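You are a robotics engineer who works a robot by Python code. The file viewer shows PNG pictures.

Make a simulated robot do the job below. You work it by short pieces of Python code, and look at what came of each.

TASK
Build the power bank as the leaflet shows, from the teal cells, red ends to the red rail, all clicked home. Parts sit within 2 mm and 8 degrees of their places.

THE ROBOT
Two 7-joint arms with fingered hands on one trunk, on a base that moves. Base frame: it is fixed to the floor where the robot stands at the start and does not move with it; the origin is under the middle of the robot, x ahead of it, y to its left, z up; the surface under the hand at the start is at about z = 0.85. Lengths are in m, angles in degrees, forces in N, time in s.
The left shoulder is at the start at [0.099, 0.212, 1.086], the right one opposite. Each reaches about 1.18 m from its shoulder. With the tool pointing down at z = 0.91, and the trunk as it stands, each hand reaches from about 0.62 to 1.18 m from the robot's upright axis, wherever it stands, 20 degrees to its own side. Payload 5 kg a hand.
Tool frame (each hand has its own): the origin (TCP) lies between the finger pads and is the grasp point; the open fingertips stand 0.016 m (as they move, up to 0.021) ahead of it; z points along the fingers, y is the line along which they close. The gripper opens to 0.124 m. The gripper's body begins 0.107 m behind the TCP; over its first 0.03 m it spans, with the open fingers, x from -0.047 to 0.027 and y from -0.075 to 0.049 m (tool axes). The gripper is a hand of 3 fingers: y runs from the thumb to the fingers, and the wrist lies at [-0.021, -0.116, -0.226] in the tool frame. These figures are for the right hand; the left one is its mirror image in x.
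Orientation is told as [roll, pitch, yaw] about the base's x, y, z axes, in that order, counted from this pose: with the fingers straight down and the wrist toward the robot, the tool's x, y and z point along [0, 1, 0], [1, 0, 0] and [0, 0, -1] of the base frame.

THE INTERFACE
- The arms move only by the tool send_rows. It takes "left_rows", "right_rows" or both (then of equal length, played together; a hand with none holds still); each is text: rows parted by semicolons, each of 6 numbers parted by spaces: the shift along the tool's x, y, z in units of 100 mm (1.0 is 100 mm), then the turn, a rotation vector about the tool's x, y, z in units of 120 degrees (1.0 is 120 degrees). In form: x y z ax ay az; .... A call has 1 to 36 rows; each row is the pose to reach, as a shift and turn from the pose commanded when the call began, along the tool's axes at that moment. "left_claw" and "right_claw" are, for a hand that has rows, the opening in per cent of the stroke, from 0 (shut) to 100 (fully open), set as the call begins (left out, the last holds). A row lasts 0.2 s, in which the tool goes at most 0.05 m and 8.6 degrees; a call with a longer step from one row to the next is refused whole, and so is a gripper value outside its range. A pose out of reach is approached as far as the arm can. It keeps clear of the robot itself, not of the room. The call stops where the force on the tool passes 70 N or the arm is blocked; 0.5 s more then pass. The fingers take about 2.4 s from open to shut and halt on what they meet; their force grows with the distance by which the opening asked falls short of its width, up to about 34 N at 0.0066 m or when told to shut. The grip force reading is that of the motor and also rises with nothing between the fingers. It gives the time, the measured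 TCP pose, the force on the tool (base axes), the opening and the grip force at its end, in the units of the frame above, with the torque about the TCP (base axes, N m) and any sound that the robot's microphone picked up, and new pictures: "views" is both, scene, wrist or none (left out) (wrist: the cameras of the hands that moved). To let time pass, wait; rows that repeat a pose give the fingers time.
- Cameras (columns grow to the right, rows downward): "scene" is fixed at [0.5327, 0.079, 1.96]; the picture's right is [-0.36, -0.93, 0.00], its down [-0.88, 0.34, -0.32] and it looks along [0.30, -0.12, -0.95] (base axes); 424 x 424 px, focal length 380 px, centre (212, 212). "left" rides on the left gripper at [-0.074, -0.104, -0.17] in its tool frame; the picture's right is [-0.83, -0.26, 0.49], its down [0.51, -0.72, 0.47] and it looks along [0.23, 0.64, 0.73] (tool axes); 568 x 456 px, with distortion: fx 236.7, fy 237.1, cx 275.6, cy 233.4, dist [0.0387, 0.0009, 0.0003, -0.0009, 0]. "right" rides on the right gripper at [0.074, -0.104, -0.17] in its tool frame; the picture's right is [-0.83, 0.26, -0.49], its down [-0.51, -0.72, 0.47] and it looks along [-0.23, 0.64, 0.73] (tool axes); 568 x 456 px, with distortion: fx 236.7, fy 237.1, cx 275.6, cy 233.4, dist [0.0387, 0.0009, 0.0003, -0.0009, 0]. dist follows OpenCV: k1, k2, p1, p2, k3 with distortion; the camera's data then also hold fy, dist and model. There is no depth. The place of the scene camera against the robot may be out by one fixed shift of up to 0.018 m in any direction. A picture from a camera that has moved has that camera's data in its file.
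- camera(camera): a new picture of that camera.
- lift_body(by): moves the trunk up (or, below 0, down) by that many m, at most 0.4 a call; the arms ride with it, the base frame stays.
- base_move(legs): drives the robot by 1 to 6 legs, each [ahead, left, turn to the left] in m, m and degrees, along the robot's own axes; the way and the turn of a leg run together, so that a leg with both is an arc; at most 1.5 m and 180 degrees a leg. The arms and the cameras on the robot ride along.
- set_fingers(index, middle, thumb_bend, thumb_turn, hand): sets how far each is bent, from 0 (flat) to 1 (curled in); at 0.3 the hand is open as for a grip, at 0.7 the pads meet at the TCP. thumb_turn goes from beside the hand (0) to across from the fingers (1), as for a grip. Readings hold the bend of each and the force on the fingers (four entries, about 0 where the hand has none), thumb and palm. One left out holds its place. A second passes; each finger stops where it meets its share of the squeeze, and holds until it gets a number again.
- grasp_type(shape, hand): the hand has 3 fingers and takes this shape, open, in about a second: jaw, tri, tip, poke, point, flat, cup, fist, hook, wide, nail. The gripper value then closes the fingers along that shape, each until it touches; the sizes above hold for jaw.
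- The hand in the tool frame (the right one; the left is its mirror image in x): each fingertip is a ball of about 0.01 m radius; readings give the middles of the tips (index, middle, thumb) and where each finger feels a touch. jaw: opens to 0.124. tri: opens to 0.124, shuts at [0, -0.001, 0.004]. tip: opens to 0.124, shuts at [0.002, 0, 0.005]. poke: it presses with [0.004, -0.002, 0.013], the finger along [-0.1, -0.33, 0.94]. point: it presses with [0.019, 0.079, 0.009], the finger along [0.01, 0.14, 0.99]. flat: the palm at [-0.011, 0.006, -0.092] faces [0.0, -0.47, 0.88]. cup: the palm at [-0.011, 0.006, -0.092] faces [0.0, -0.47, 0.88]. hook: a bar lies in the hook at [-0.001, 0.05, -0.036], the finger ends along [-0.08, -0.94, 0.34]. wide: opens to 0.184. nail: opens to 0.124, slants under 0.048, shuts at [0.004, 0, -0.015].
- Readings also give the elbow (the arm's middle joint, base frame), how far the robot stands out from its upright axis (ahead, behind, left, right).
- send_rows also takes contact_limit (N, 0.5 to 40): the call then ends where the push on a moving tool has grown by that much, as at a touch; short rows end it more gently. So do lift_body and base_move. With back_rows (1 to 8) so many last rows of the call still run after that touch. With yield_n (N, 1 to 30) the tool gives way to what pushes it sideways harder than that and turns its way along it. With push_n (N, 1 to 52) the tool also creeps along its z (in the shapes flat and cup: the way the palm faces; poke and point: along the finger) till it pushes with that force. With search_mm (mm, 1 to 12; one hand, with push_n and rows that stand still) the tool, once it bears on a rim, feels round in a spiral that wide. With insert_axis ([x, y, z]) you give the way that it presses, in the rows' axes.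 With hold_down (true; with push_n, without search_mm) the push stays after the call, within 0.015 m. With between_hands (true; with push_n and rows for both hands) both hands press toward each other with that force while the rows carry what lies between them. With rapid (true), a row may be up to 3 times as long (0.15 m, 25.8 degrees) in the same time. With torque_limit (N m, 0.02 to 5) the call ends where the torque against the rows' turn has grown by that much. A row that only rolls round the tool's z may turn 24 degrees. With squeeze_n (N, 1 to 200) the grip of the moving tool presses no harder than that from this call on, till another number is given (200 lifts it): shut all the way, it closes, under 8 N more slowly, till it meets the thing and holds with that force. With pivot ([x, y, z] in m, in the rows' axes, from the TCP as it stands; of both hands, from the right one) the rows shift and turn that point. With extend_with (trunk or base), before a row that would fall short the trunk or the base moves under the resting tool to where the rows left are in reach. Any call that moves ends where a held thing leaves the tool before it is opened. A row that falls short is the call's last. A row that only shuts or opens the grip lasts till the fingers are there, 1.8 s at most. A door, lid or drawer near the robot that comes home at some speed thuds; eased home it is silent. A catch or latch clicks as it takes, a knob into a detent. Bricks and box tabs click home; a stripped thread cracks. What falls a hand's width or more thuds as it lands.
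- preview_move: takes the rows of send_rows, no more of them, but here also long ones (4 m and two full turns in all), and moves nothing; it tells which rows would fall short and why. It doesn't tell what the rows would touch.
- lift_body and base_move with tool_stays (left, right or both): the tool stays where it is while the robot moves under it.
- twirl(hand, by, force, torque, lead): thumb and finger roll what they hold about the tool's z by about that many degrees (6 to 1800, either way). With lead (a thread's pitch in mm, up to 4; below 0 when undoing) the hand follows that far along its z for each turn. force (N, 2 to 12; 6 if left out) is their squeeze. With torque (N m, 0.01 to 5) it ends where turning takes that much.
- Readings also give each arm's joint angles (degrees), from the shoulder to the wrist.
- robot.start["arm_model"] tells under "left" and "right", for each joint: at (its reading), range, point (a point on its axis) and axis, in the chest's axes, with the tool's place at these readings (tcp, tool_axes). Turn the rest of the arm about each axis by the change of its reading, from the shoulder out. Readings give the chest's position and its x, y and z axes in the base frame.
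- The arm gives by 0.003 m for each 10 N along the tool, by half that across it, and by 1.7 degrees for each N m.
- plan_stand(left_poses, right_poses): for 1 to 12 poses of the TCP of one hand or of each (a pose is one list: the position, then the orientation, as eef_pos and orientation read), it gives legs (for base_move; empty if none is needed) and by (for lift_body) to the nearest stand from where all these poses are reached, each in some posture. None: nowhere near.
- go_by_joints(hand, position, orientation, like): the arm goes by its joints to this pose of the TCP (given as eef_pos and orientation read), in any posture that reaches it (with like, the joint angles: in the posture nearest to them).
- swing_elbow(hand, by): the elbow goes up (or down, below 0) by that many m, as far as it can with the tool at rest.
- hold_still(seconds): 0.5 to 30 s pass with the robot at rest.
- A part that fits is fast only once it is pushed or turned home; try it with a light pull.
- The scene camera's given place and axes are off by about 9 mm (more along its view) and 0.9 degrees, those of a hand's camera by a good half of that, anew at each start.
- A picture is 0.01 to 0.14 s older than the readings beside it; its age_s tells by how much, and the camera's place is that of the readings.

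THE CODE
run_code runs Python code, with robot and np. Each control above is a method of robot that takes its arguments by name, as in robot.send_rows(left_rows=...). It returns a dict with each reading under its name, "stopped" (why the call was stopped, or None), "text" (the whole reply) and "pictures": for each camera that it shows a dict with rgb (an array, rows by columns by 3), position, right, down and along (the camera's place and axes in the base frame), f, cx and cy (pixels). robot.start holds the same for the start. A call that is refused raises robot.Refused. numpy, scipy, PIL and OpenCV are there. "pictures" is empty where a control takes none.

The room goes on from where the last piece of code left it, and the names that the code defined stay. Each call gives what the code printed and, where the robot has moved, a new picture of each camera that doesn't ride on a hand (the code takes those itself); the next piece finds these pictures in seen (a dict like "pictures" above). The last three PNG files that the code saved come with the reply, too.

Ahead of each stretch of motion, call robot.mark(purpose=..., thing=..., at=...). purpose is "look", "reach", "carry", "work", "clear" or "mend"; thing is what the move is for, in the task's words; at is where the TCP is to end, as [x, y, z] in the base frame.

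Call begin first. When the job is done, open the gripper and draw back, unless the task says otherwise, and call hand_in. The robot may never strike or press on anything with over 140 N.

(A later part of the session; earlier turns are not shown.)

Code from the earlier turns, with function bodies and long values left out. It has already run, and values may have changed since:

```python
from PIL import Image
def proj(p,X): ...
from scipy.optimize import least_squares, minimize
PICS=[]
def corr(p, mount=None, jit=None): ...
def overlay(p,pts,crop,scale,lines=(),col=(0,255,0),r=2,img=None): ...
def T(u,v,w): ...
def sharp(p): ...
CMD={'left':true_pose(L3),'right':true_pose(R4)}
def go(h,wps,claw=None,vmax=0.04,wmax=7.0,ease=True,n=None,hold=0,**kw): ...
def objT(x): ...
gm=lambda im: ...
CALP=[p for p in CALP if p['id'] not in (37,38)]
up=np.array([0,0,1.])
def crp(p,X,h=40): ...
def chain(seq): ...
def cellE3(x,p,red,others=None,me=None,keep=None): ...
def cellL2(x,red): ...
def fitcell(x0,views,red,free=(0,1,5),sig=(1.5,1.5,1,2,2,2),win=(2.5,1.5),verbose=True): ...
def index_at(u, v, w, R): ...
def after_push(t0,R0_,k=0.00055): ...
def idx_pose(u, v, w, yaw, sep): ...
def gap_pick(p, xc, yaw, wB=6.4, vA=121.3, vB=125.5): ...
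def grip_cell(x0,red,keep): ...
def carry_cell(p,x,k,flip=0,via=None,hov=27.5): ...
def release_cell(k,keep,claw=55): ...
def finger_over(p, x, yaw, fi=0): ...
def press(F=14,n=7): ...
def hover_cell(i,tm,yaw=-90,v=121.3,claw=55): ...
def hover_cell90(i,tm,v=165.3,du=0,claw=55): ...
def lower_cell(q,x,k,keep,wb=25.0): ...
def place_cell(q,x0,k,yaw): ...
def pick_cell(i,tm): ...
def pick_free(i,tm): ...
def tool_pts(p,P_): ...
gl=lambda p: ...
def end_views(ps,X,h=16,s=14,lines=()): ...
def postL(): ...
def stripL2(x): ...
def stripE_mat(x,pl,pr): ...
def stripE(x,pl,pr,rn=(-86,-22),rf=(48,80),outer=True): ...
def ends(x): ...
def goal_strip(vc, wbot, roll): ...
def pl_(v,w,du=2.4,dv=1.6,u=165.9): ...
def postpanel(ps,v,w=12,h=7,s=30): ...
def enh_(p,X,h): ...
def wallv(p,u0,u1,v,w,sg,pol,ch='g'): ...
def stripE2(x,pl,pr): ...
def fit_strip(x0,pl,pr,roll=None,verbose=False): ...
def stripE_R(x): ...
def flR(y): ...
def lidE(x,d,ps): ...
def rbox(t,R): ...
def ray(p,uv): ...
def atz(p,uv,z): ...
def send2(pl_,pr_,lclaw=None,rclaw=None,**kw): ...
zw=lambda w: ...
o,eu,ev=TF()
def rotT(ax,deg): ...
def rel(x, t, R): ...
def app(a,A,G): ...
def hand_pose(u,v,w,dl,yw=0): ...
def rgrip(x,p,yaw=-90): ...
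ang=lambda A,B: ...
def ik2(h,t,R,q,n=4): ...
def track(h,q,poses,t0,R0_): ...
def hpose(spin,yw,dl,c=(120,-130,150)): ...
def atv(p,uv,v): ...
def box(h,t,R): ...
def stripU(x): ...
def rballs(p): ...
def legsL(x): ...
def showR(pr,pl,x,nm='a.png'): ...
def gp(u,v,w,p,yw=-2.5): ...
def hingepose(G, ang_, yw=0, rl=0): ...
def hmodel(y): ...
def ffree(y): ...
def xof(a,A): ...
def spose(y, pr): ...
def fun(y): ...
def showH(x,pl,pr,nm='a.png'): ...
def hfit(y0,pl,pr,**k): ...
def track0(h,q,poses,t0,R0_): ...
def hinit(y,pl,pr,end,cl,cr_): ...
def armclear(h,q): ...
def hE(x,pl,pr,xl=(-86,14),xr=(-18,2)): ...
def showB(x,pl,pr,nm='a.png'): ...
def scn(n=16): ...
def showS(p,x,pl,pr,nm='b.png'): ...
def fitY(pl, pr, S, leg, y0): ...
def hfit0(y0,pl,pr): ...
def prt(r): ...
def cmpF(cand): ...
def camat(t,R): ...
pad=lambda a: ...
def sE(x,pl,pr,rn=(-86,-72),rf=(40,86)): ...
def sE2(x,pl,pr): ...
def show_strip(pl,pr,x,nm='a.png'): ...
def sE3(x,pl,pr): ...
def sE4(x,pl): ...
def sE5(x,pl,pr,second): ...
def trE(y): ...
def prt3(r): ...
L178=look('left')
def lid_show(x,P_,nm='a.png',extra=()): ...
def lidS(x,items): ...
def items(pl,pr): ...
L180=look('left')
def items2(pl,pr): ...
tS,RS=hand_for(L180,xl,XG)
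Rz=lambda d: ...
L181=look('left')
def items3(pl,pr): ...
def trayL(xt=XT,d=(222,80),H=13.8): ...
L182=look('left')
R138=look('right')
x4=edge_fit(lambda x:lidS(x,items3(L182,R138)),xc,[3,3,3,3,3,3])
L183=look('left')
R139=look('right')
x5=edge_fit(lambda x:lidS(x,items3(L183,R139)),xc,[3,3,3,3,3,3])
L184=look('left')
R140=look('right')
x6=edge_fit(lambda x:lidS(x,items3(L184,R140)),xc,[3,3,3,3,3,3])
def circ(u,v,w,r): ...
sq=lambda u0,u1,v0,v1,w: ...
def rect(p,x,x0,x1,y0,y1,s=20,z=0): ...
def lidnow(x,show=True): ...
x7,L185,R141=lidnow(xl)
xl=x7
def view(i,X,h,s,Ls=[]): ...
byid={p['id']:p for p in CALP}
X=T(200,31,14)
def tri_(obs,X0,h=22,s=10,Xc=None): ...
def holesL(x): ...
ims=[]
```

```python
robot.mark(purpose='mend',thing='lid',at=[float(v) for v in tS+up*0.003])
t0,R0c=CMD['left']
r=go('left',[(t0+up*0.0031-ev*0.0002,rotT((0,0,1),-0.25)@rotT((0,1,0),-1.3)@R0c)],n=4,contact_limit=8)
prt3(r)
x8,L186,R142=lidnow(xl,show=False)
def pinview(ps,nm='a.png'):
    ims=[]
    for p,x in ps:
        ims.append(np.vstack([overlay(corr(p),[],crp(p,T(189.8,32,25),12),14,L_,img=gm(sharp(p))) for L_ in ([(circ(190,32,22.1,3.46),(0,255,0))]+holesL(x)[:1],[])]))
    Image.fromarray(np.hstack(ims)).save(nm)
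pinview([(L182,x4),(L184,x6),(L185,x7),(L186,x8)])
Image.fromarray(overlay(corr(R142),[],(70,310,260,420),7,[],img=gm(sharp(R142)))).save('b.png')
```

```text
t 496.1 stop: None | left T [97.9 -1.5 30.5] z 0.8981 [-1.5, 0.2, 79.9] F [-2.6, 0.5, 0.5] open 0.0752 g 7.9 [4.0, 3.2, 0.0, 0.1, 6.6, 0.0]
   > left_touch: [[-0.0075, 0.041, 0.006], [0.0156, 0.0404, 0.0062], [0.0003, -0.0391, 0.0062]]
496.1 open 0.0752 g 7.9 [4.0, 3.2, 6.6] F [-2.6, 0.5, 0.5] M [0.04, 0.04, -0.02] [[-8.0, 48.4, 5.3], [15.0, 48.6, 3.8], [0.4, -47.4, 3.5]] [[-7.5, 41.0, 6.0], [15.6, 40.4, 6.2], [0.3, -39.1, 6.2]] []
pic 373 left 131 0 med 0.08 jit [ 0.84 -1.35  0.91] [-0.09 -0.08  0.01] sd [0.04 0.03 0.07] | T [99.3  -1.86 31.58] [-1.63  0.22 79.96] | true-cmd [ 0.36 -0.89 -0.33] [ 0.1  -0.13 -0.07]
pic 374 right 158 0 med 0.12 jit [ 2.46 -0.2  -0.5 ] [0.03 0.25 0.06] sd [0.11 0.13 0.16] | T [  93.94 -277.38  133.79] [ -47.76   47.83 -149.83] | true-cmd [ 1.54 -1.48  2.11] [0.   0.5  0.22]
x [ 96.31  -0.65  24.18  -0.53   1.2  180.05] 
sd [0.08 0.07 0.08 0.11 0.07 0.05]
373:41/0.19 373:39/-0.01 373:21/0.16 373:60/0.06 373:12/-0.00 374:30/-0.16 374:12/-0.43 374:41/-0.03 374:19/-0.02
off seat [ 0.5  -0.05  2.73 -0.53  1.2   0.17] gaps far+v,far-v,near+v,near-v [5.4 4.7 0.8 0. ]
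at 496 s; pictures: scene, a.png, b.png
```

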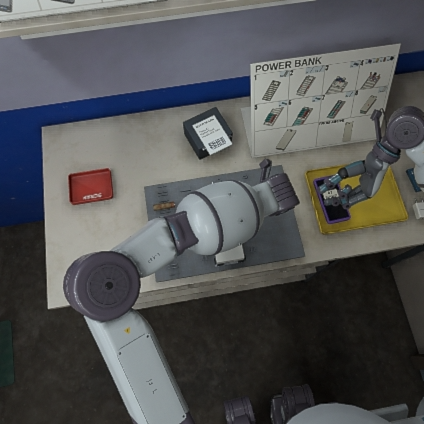

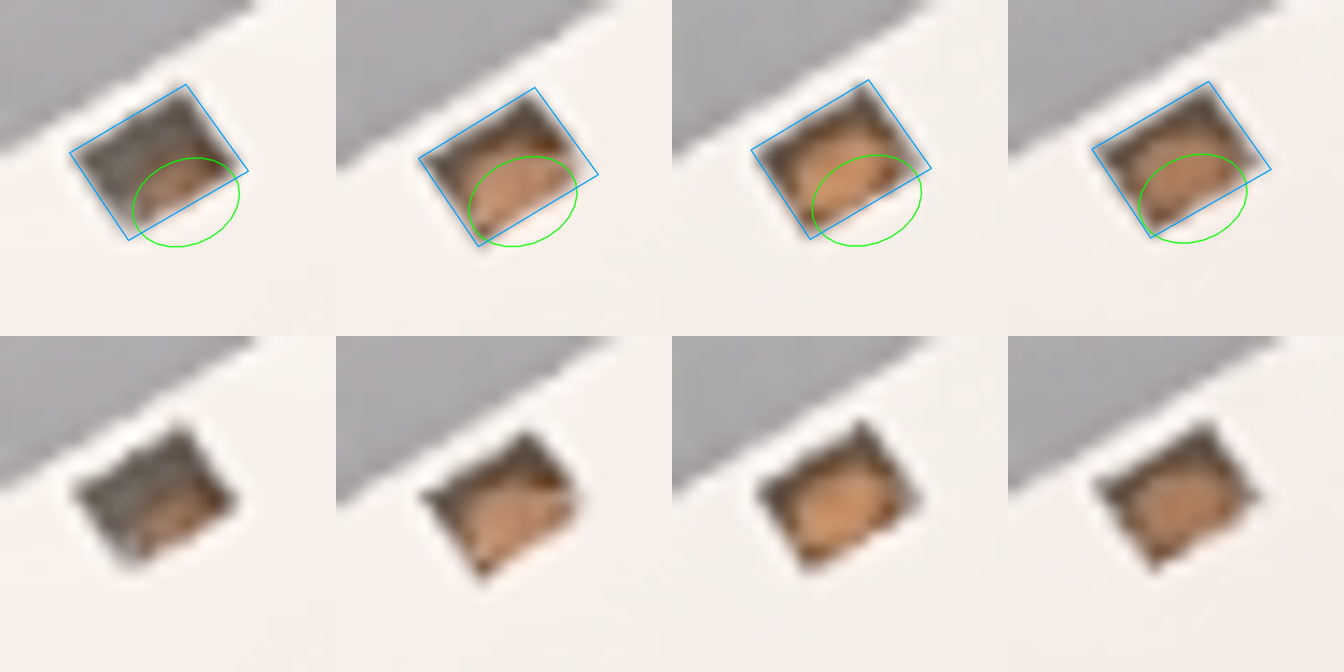

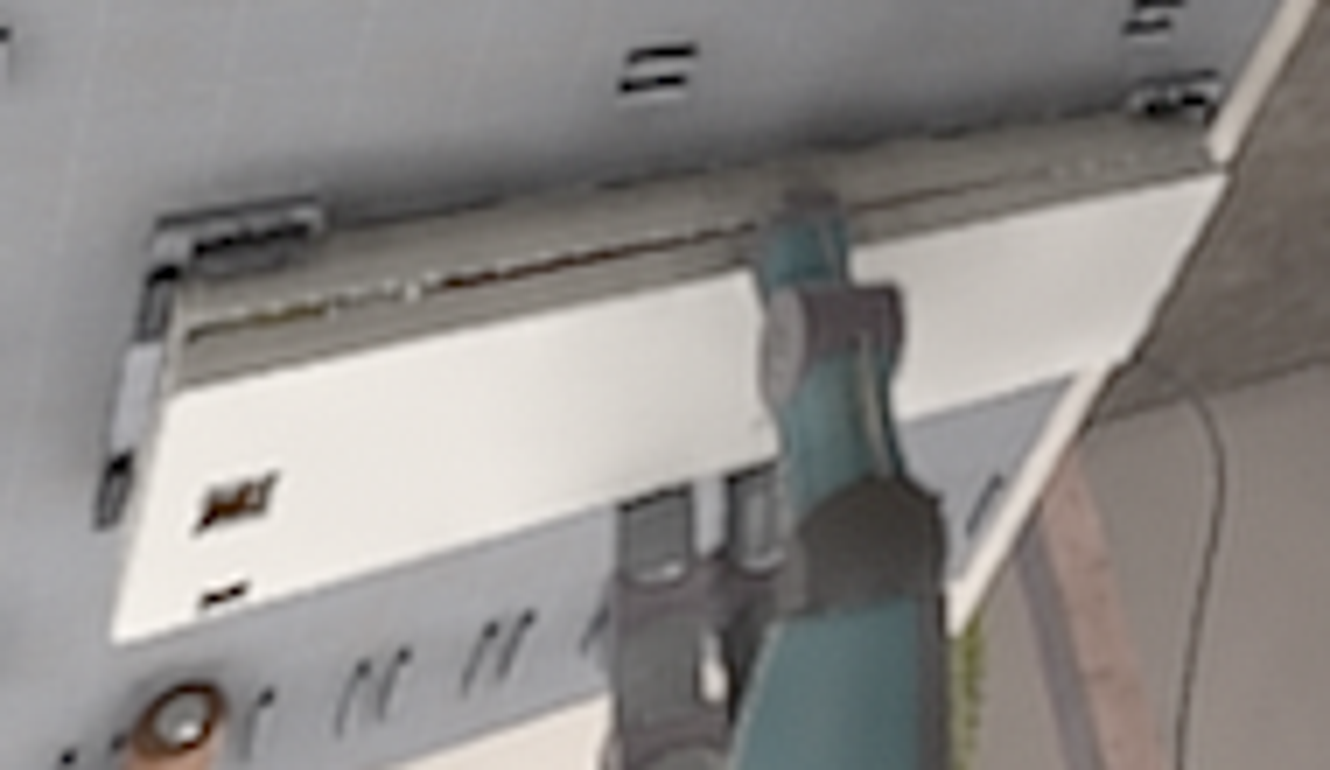

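```python
xl=x8
t0,R0c=CMD['left']
r=go('left',[(t0+up*0.0017+ev*0.0007-eu*0.0004,rotT((0,0,1),0.3)@rotT((0,1,0),-0.6)@R0c)],n=3,contact_limit=8)
prt3(r)
x9,L187,R143=lidnow(xl,show=False)
pinview([(L182,x4),(L185,x7),(L186,x8),(L187,x9)])
Image.fromarray(overlay(corr(R143),[],(70,310,260,420),7,[],img=gm(sharp(R143)))).save('b.png')
```

```text
t 497.0 stop: None | left T [98.6  1.  32.5] z 0.9001 [-2.2, 0.3, 80.5] F [-2.0, 0.9, 0.0] open 0.0752 g 7.9 [4.0, 3.0, 0.0, 0.0, 6.3, 0.0]
   > left_touch: [[-0.0081, 0.0414, 0.006], [0.0151, 0.041, 0.0059], [0.0004, -0.039, 0.0065]]
497.0 open 0.0752 g 7.9 [4.0, 3.0, 6.3] F [-2.0, 0.9, 0.0] M [-0.03, 0.02, -0.04] [[-8.0, 48.4, 5.3], [15.0, 48.6, 3.8], [0.4, -47.4, 3.5]] [[-8.1, 41.4, 6.0], [15.1, 41.0, 5.9], [0.4, -39.0, 6.5]] []
pic 375 left 133 0 med 0.07 jit [-0.05 -0.98  0.63] [-0.01  0.01 -0.04] sd [0.04 0.04 0.07] | T [98.79 -0.81 32.66] [-2.2   0.36 80.44] | true-cmd [ 0.25 -0.54 -0.96] [-0.02 -0.07  0.11]
pic 376 right 152 0 med 0.10 jit [ 2.31 -0.25 -0.5 ] [-0.    0.18  0.05] sd [0.11 0.13 0.15] | T [  93.8  -277.45  133.84] [ -47.66   47.87 -149.76] | true-cmd [ 1.41 -1.55  2.16] [-0.04  0.43  0.21]
x [ 95.97   0.36  25.11  -0.36   1.73 180.58] 
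sd [0.08 0.07 0.08 0.11 0.07 0.05]
375:41/0.20 375:39/0.02 375:21/0.08 375:60/0.05 375:12/0.02 376:31/-0.14 376:12/-0.36 376:41/-0.03 376:19/-0.06
off seat [ 0.16  0.96  3.66 -0.36  1.73  0.7 ] gaps far+v,far-v,near+v,near-v [7.2 6.7 0.6 0.1]
at 497 s; pictures: scene, a.png, b.png
```

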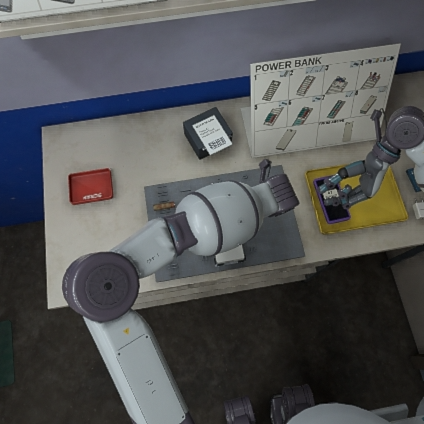

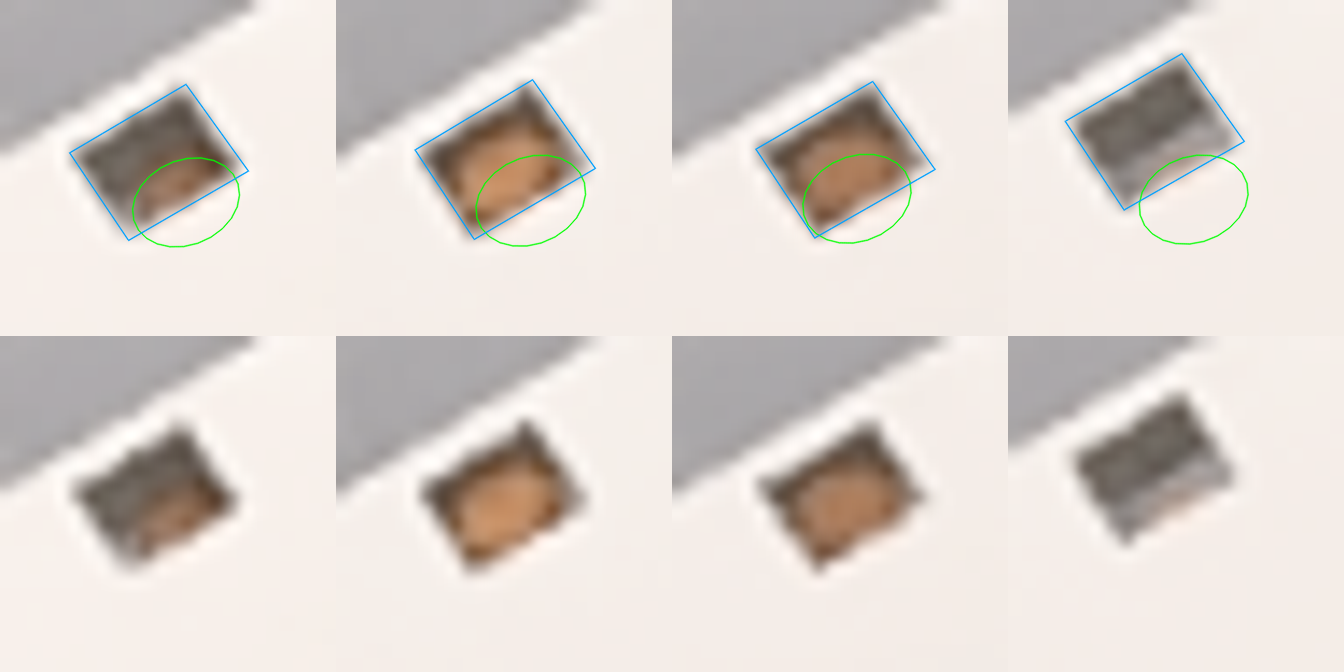

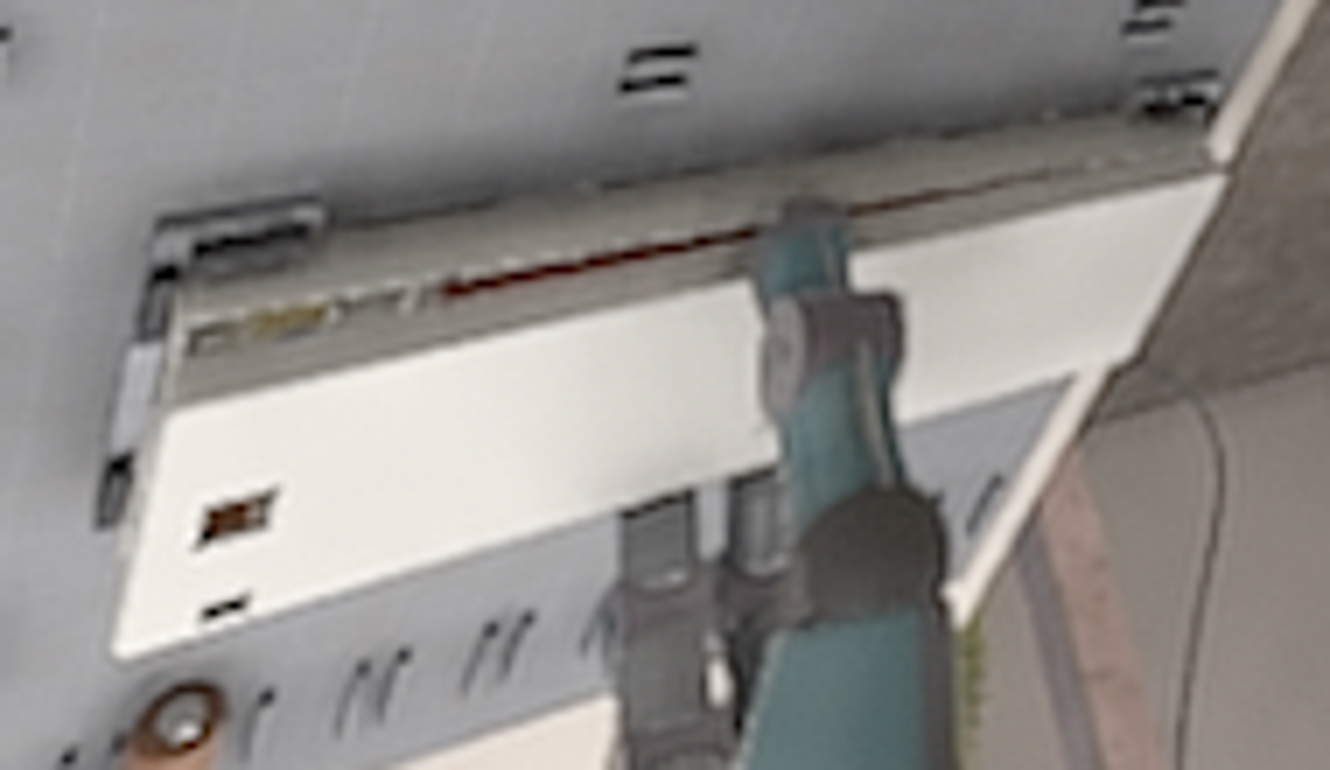

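```python
xl=x9
robot.mark(purpose='work',thing='lid',at=[float(v) for v in tS])
t0,R0c=CMD['left']
r=go('left',[(t0-up*0.0033,rotT((0,1,0),1.7)@R0c)],n=6,contact_limit=7)
prt3(r)
x10,L188,R144=lidnow(xl,show=False)
pinview([(L182,x4),(L185,x7),(L187,x9),(L188,x10)])
Image.fromarray(overlay(corr(R144),[],(70,310,260,420),7,[],img=gm(sharp(R144)))).save('b.png')
```

```text
t 498.8 stop: None | left T [98.6 -0.8 30.4] z 0.898 [-0.3, 0.5, 80.1] F [0.2, -0.3, 2.3] open 0.0755 g 7.8 [4.1, 3.0, 0.0, 0.0, 7.2, 0.1]
   > left_touch: [[-0.0078, 0.0412, 0.0049], [0.0156, 0.0411, 0.0059], [-0.0001, -0.0396, 0.0058]]
498.8 open 0.0755 g 7.8 [4.1, 3.0, 7.2] F [0.2, -0.3, 2.3] M [0.02, -0.02, -0.05] [[-8.0, 48.4, 5.3], [15.0, 48.6, 3.8], [0.4, -47.4, 3.5]] [[-7.8, 41.2, 4.9], [15.6, 41.1, 5.9], [-0.1, -39.6, 5.8]] []
pic 377 left 132 0 med 0.08 jit [ 0.39 -0.39  0.59] [-0.04 -0.07 -0.04] sd [0.04 0.03 0.07] | T [98.7  -1.02 30.03] [-0.45  0.54 80.19] | true-cmd [ 0.15 -0.74 -0.29] [-0.22  0.02 -0.15]
pic 378 right 164 0 med 0.11 jit [ 2.41 -0.35 -0.57] [0.03 0.2  0.06] sd [0.11 0.13 0.14] | T [  93.92 -277.59  133.62] [ -47.72   47.87 -149.79] | true-cmd [ 1.52 -1.69  1.95] [0.   0.45 0.22]
x [ 96.16   0.02  22.94  -0.42   0.54 180.59] 
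sd [0.07 0.07 0.08 0.11 0.07 0.05]
377:42/0.21 377:39/-0.02 377:21/0.07 377:61/0.08 377:12/0.02 378:30/-0.15 378:12/-0.35 378:40/-0.03 378:19/-0.11
off seat [ 0.36  0.62  1.49 -0.42  0.54  0.71] gaps far+v,far-v,near+v,near-v [2.8 2.2 0.7 0.2]
at 499 s; pictures: scene, a.png, b.png
```

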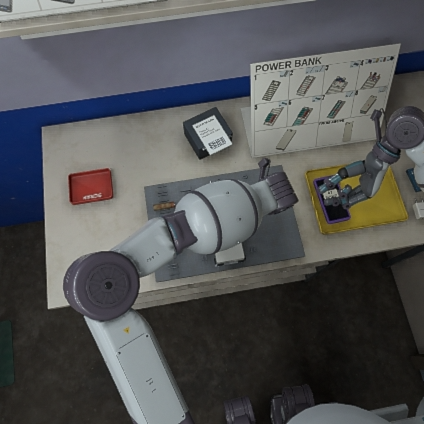

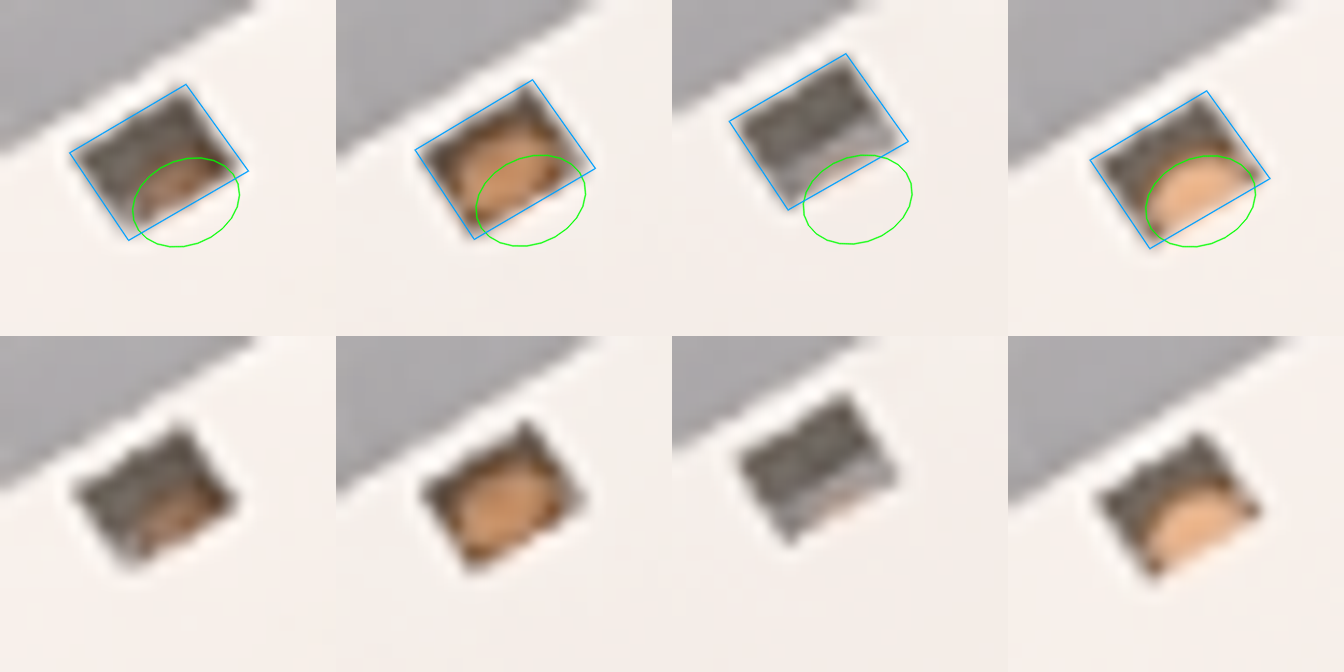

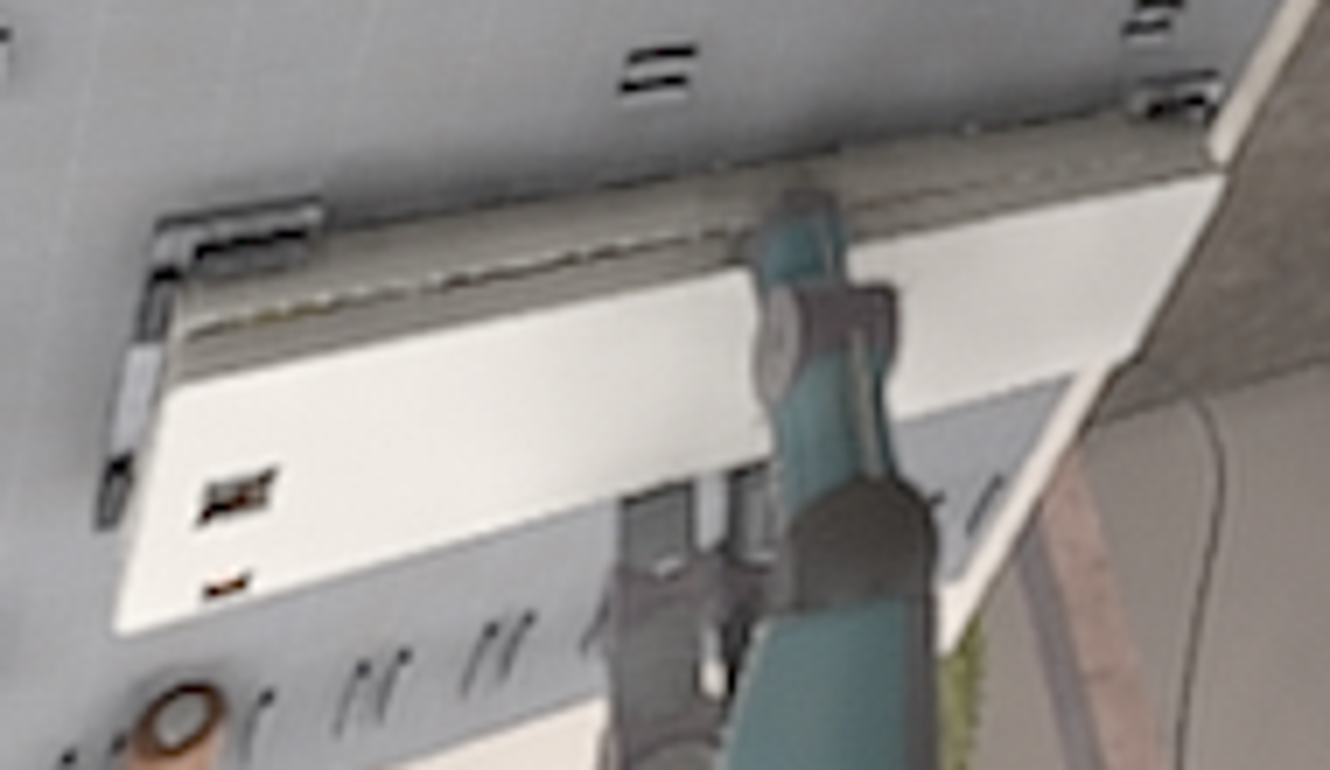

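```python
xl=x10
t0,R0c=CMD['left']
Ra=rotT((0,1,0),-0.9)@R0c
r=go('left',[(t0+up*0.0016,Ra,0.001),(t0+up*0.0016-ev*0.0007,rotT((0,0,1),-0.75)@Ra,0.0003)],wmax=0.4,contact_limit=7)
prt3(r)
x11,L189,R145=lidnow(xl,show=False)
pinview([(L182,x4),(L185,x7),(L188,x10),(L189,x11)])
Image.fromarray(overlay(corr(R145),[],(70,310,260,420),7,[],img=gm(sharp(R145)))).save('b.png')
```

```text
t 500.3 stop: None | left T [98.4 -0.9 30.9] z 0.8985 [-1.4, 0.1, 79.7] F [-0.9, -0.9, 0.0] open 0.0755 g 7.9 [4.0, 2.8, 0.0, 0.1, 6.4, 0.1]
   > left_touch: [[-0.008, 0.0415, 0.0064], [0.0155, 0.0413, 0.0055], [-0.0011, -0.0388, 0.0064]]
500.3 open 0.0755 g 7.9 [4.0, 2.8, 6.4] F [-0.9, -0.9, 0.0] M [0.0, 0.04, 0.0] [[-8.0, 48.4, 5.3], [15.0, 48.6, 3.8], [-0.8, -46.7, 3.9]] [[-8.0, 41.5, 6.4], [15.5, 41.3, 5.5], [-1.1, -38.8, 6.4]] []
pic 379 left 131 0 med 0.08 jit [ 0.65 -0.65  0.29] [-0.06  0.01  0.  ] sd [0.04 0.03 0.07] | T [98.53 -1.12 30.57] [-1.35  0.19 79.74] | true-cmd [-0.01 -0.15 -1.35] [ 0.14 -0.05  0.16]
pic 380 right 155 0 med 0.14 jit [ 2.53 -0.39 -0.58] [0.09 0.27 0.06] sd [0.11 0.13 0.15] | T [  94.24 -277.56  133.58] [ -47.85   47.84 -149.9 ] | true-cmd [ 1.85 -1.66  1.9 ] [0.06 0.53 0.21]
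x [ 96.15  -0.02  23.13  -0.7    0.55 180.48] 
sd [0.08 0.07 0.08 0.12 0.07 0.05]
379:41/0.23 379:39/0.02 379:21/0.18 379:60/0.07 379:13/-0.00 380:30/-0.23 380:12/-0.47 380:40/-0.06 380:19/0.02
off seat [ 0.35  0.58  1.68 -0.7   0.55  0.6 ] gaps far+v,far-v,near+v,near-v [3.2 2.3 1.1 0.1]
at 500 s; pictures: scene, a.png, b.png
```

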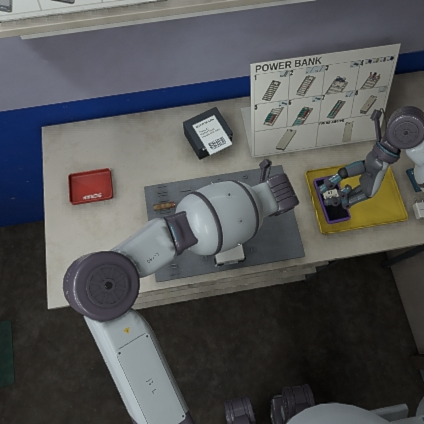

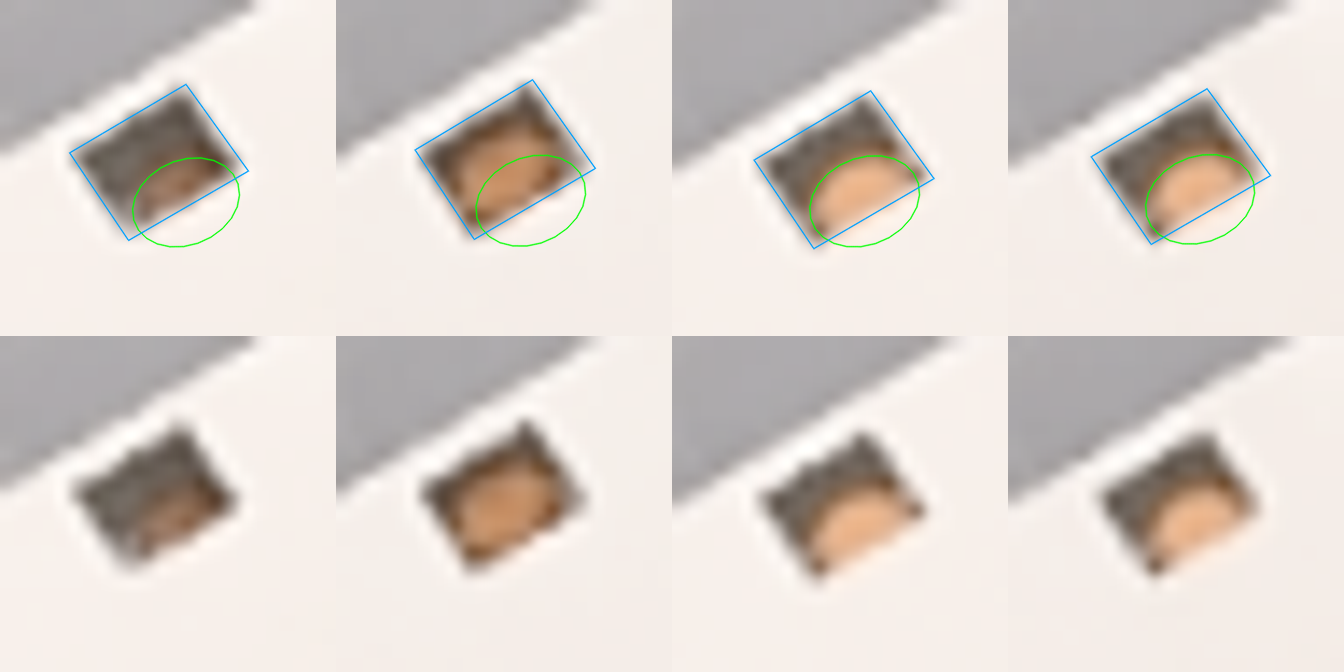

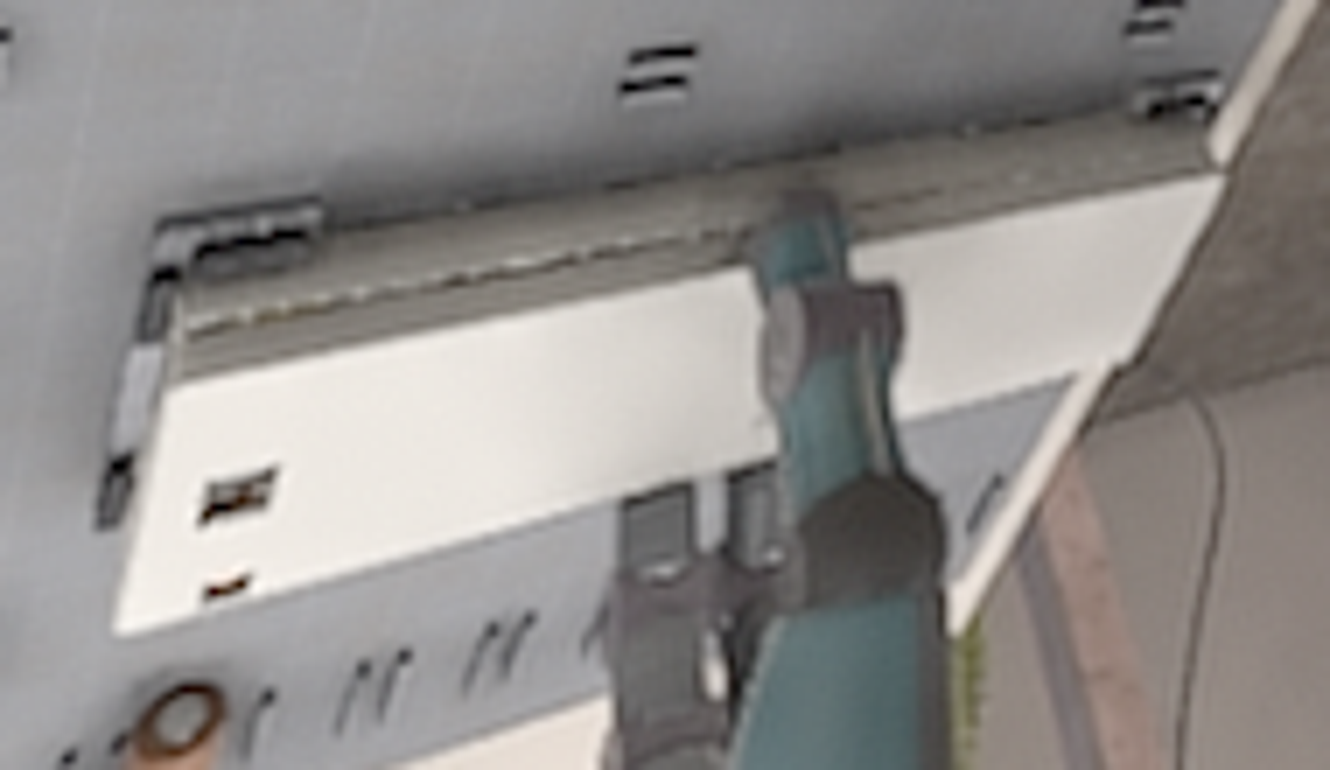

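```python
xl=x11
t0,R0c=CMD['left']
Ra=rotT((0,1,0),-0.2)@R0c
r=go('left',[(t0+up*0.0005-ev*0.0009,rotT((0,0,1),-0.6)@Ra)],n=3,contact_limit=7)
prt3(r)
x12,L190,R146=lidnow(xl,show=False)
pinview([(L182,x4),(L188,x10),(L189,x11),(L190,x12)])
```

```text
t 501.3 stop: None | left T [98.2 -0.5 32.2] z 0.8998 [-1.3, 0.2, 79.2] F [-2.1, 0.9, -1.3] open 0.0755 g 7.6 [4.3, 3.1, 0.1, 0.0, 6.0, 0.1]
   > left_touch: [[-0.0079, 0.0412, 0.0059], [0.0161, 0.0408, 0.0057], [0.0008, -0.039, 0.0066]]
501.3 open 0.0755 g 7.6 [4.3, 3.1, 6.0] F [-2.1, 0.9, -1.3] M [-0.02, 0.0, 0.02] [[-8.0, 48.4, 5.3], [15.0, 48.6, 3.8], [-0.1, -47.2, 4.5]] [[-7.9, 41.2, 5.9], [16.1, 40.8, 5.7], [0.8, -39.0, 6.6]] []
pic 381 left 133 0 med 0.07 jit [ 1.26 -1.55  0.09] [-0.01 -0.04  0.02] sd [0.04 0.03 0.07] | T [99.17 -2.17 31.42] [-1.28  0.19 79.27] | true-cmd [ 0.62 -0.3  -1.  ] [0.19 0.22 0.29]
pic 382 right 152 0 med 0.13 jit [ 2.54 -0.3  -0.72] [0.07 0.25 0.06] sd [0.12 0.14 0.16] | T [  94.12 -277.4   133.47] [ -47.81   47.85 -149.86] | true-cmd [ 1.73 -1.5   1.79] [0.04 0.5  0.22]
x [ 96.34  -0.89  23.78  -0.84   0.79 180.01] 
sd [0.08 0.07 0.08 0.11 0.07 0.05]
381:41/0.22 381:39/-0.01 381:21/0.17 381:60/0.07 381:13/0.03 382:30/-0.15 382:12/-0.35 382:40/-0.03 382:19/-0.07
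off seat [ 0.53 -0.29  2.33 -0.84  0.79  0.13] gaps far+v,far-v,near+v,near-v [4.4 3.3 1.4 0.2]
at 501 s; pictures: scene, a.png
```

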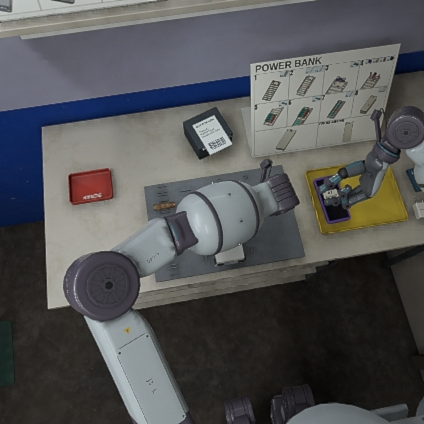

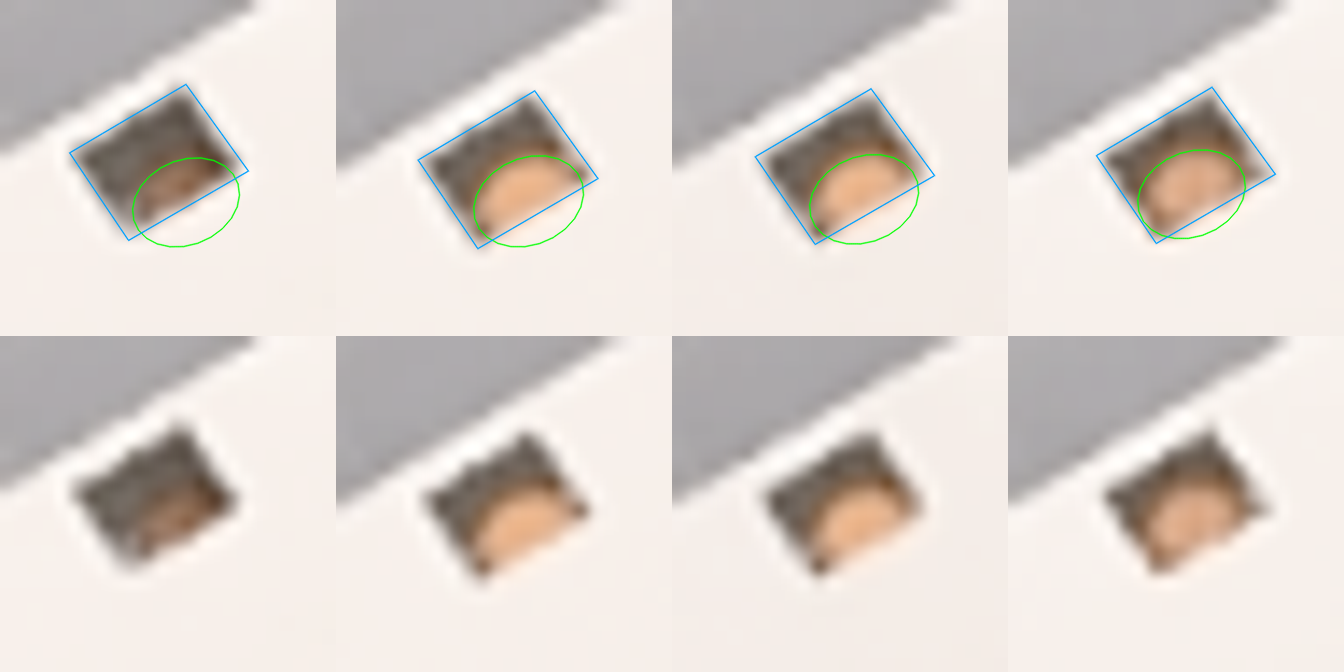

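```python
xl=x12
t0,R0c=CMD['left']
r=go('left',[(t0-up*0.0048+ev*0.0002-eu*0.0002,rotT((0,0,1),0.15)@rotT((0,1,0),1.6)@R0c)],n=6,contact_limit=8)
prt3(r)
x13,L191,R147=lidnow(xl,show=False)
pinview([(L182,x4),(L188,x10),(L190,x12),(L191,x13)])
Image.fromarray(overlay(corr(R147),[],(70,310,260,420),7,[],img=gm(sharp(R147)))).save('b.png')
```

```text
t 502.8 stop: None | left T [98.3 -1.5 29. ] z 0.8966 [-0.1, 0.5, 79.4] F [0.2, 1.3, 3.6] open 0.0756 g 7.8 [4.6, 3.5, 0.1, 0.1, 7.5, 0.0]
   > left_touch: [[-0.0079, 0.0409, 0.0062], [0.0159, 0.041, 0.0062], [-0.0012, -0.0386, 0.0058]]
   > heard: snap
502.8 open 0.0756 g 7.8 [4.6, 3.5, 7.5] F [0.2, 1.3, 3.6] M [-0.01, -0.01, -0.01] [[-8.2, 48.8, 4.7], [15.0, 48.6, 3.8], [-0.8, -46.6, 4.7]] [[-7.9, 40.9, 6.2], [15.9, 41.0, 6.2], [-1.2, -38.6, 5.8]] ['heard: snap']
pic 383 left 133 0 med 0.08 jit [ 0.36 -0.84  0.22] [-0.06 -0.06 -0.04] sd [0.04 0.03 0.06] | T [98.68 -1.79 28.68] [-0.13  0.53 79.33] | true-cmd [ 0.34 -0.12  1.07] [-0.21 -0.17  0.19]
pic 384 right 159 0 med 0.11 jit [ 2.55 -0.3  -0.52] [0.05 0.26 0.06] sd [0.12 0.13 0.14] | T [  94.03 -277.42  133.62] [ -47.78   47.82 -149.84] | true-cmd [ 1.64 -1.52  1.94] [0.01 0.51 0.22]
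x [ 96.18  -0.39  21.68  -0.26  -0.02 180.03] 
sd [0.08 0.07 0.08 0.11 0.07 0.05]
383:41/0.23 383:39/-0.01 383:21/0.18 383:61/0.07 383:13/0.02 384:30/-0.20 384:12/-0.45 384:40/-0.03 384:19/-0.02
off seat [ 0.37  0.21  0.23 -0.26 -0.02  0.15] gaps far+v,far-v,near+v,near-v [0.4 0.  0.4 0.1]
at 503 s; pictures: scene, a.png, b.png
```

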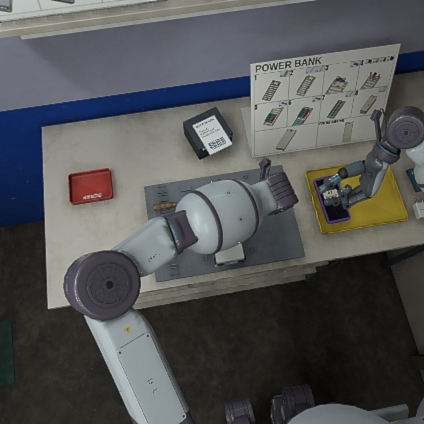

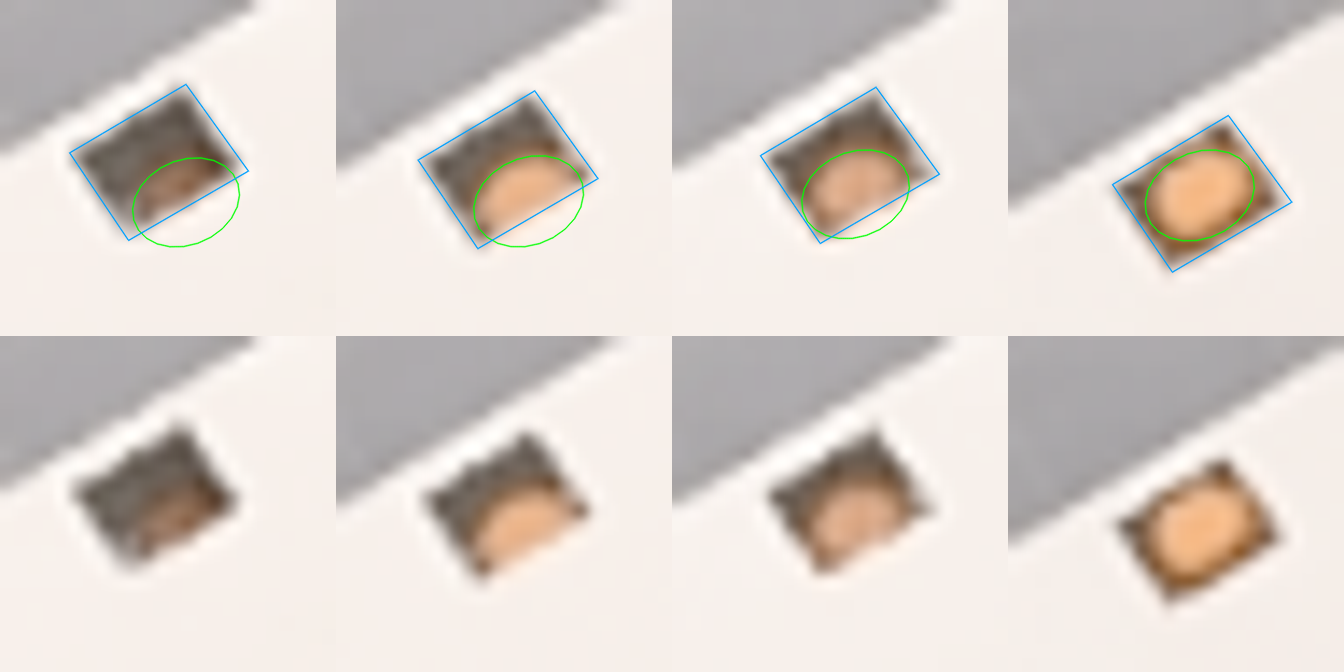

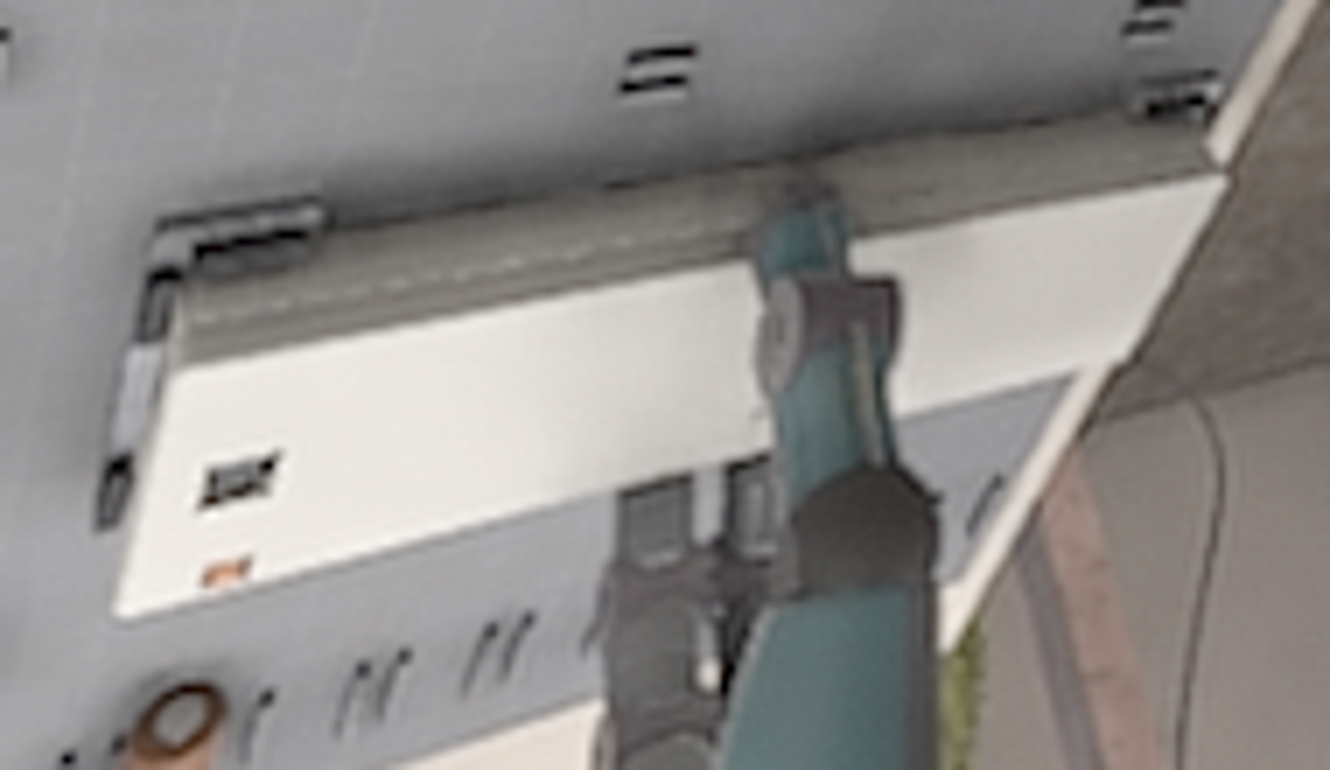

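```python
xl=x13
# find the pictures that show the leaflet largest
c=[]
for p in PICS:
    if p['hand']=='scene': continue
    try: q=corr(p)
    except Exception: q=p
    Xc=T(330,-270,90); d=np.linalg.norm(q['position']-Xc)
    if (Xc-q['position'])@q['along']>0.05:
        uv=proj(q,Xc)
        if 90<uv[0]<480 and 70<uv[1]<390: c.append((int(d*1000),p['id'],p['hand']))
print(sorted(c)[:12])
import os,glob; print(sorted(glob.glob('*.png')))
i=sorted(c)[0][1]; Image.fromarray(gm(PICS[i]['rgb'])).resize((1420,1140),Image.BICUBIC).save('a.png')
```

```text
[(214, 310, 'right'), (214, 311, 'right'), (215, 308, 'right'), (216, 307, 'right'), (233, 305, 'right'), (235, 313, 'right'), (247, 300, 'left'), (284, 298, 'left'), (316, 5, 'right'), (333, 119, 'left'), (334, 118, 'left'), (334, 120, 'left')]
['a.png', 'b.png', 'c.png', 'l.png', 'l2.png', 'l3.png', 'r.png', 'r2.png', 'r3.png', 's.png', 's2.png']
at 503 s; pictures: a.png
```

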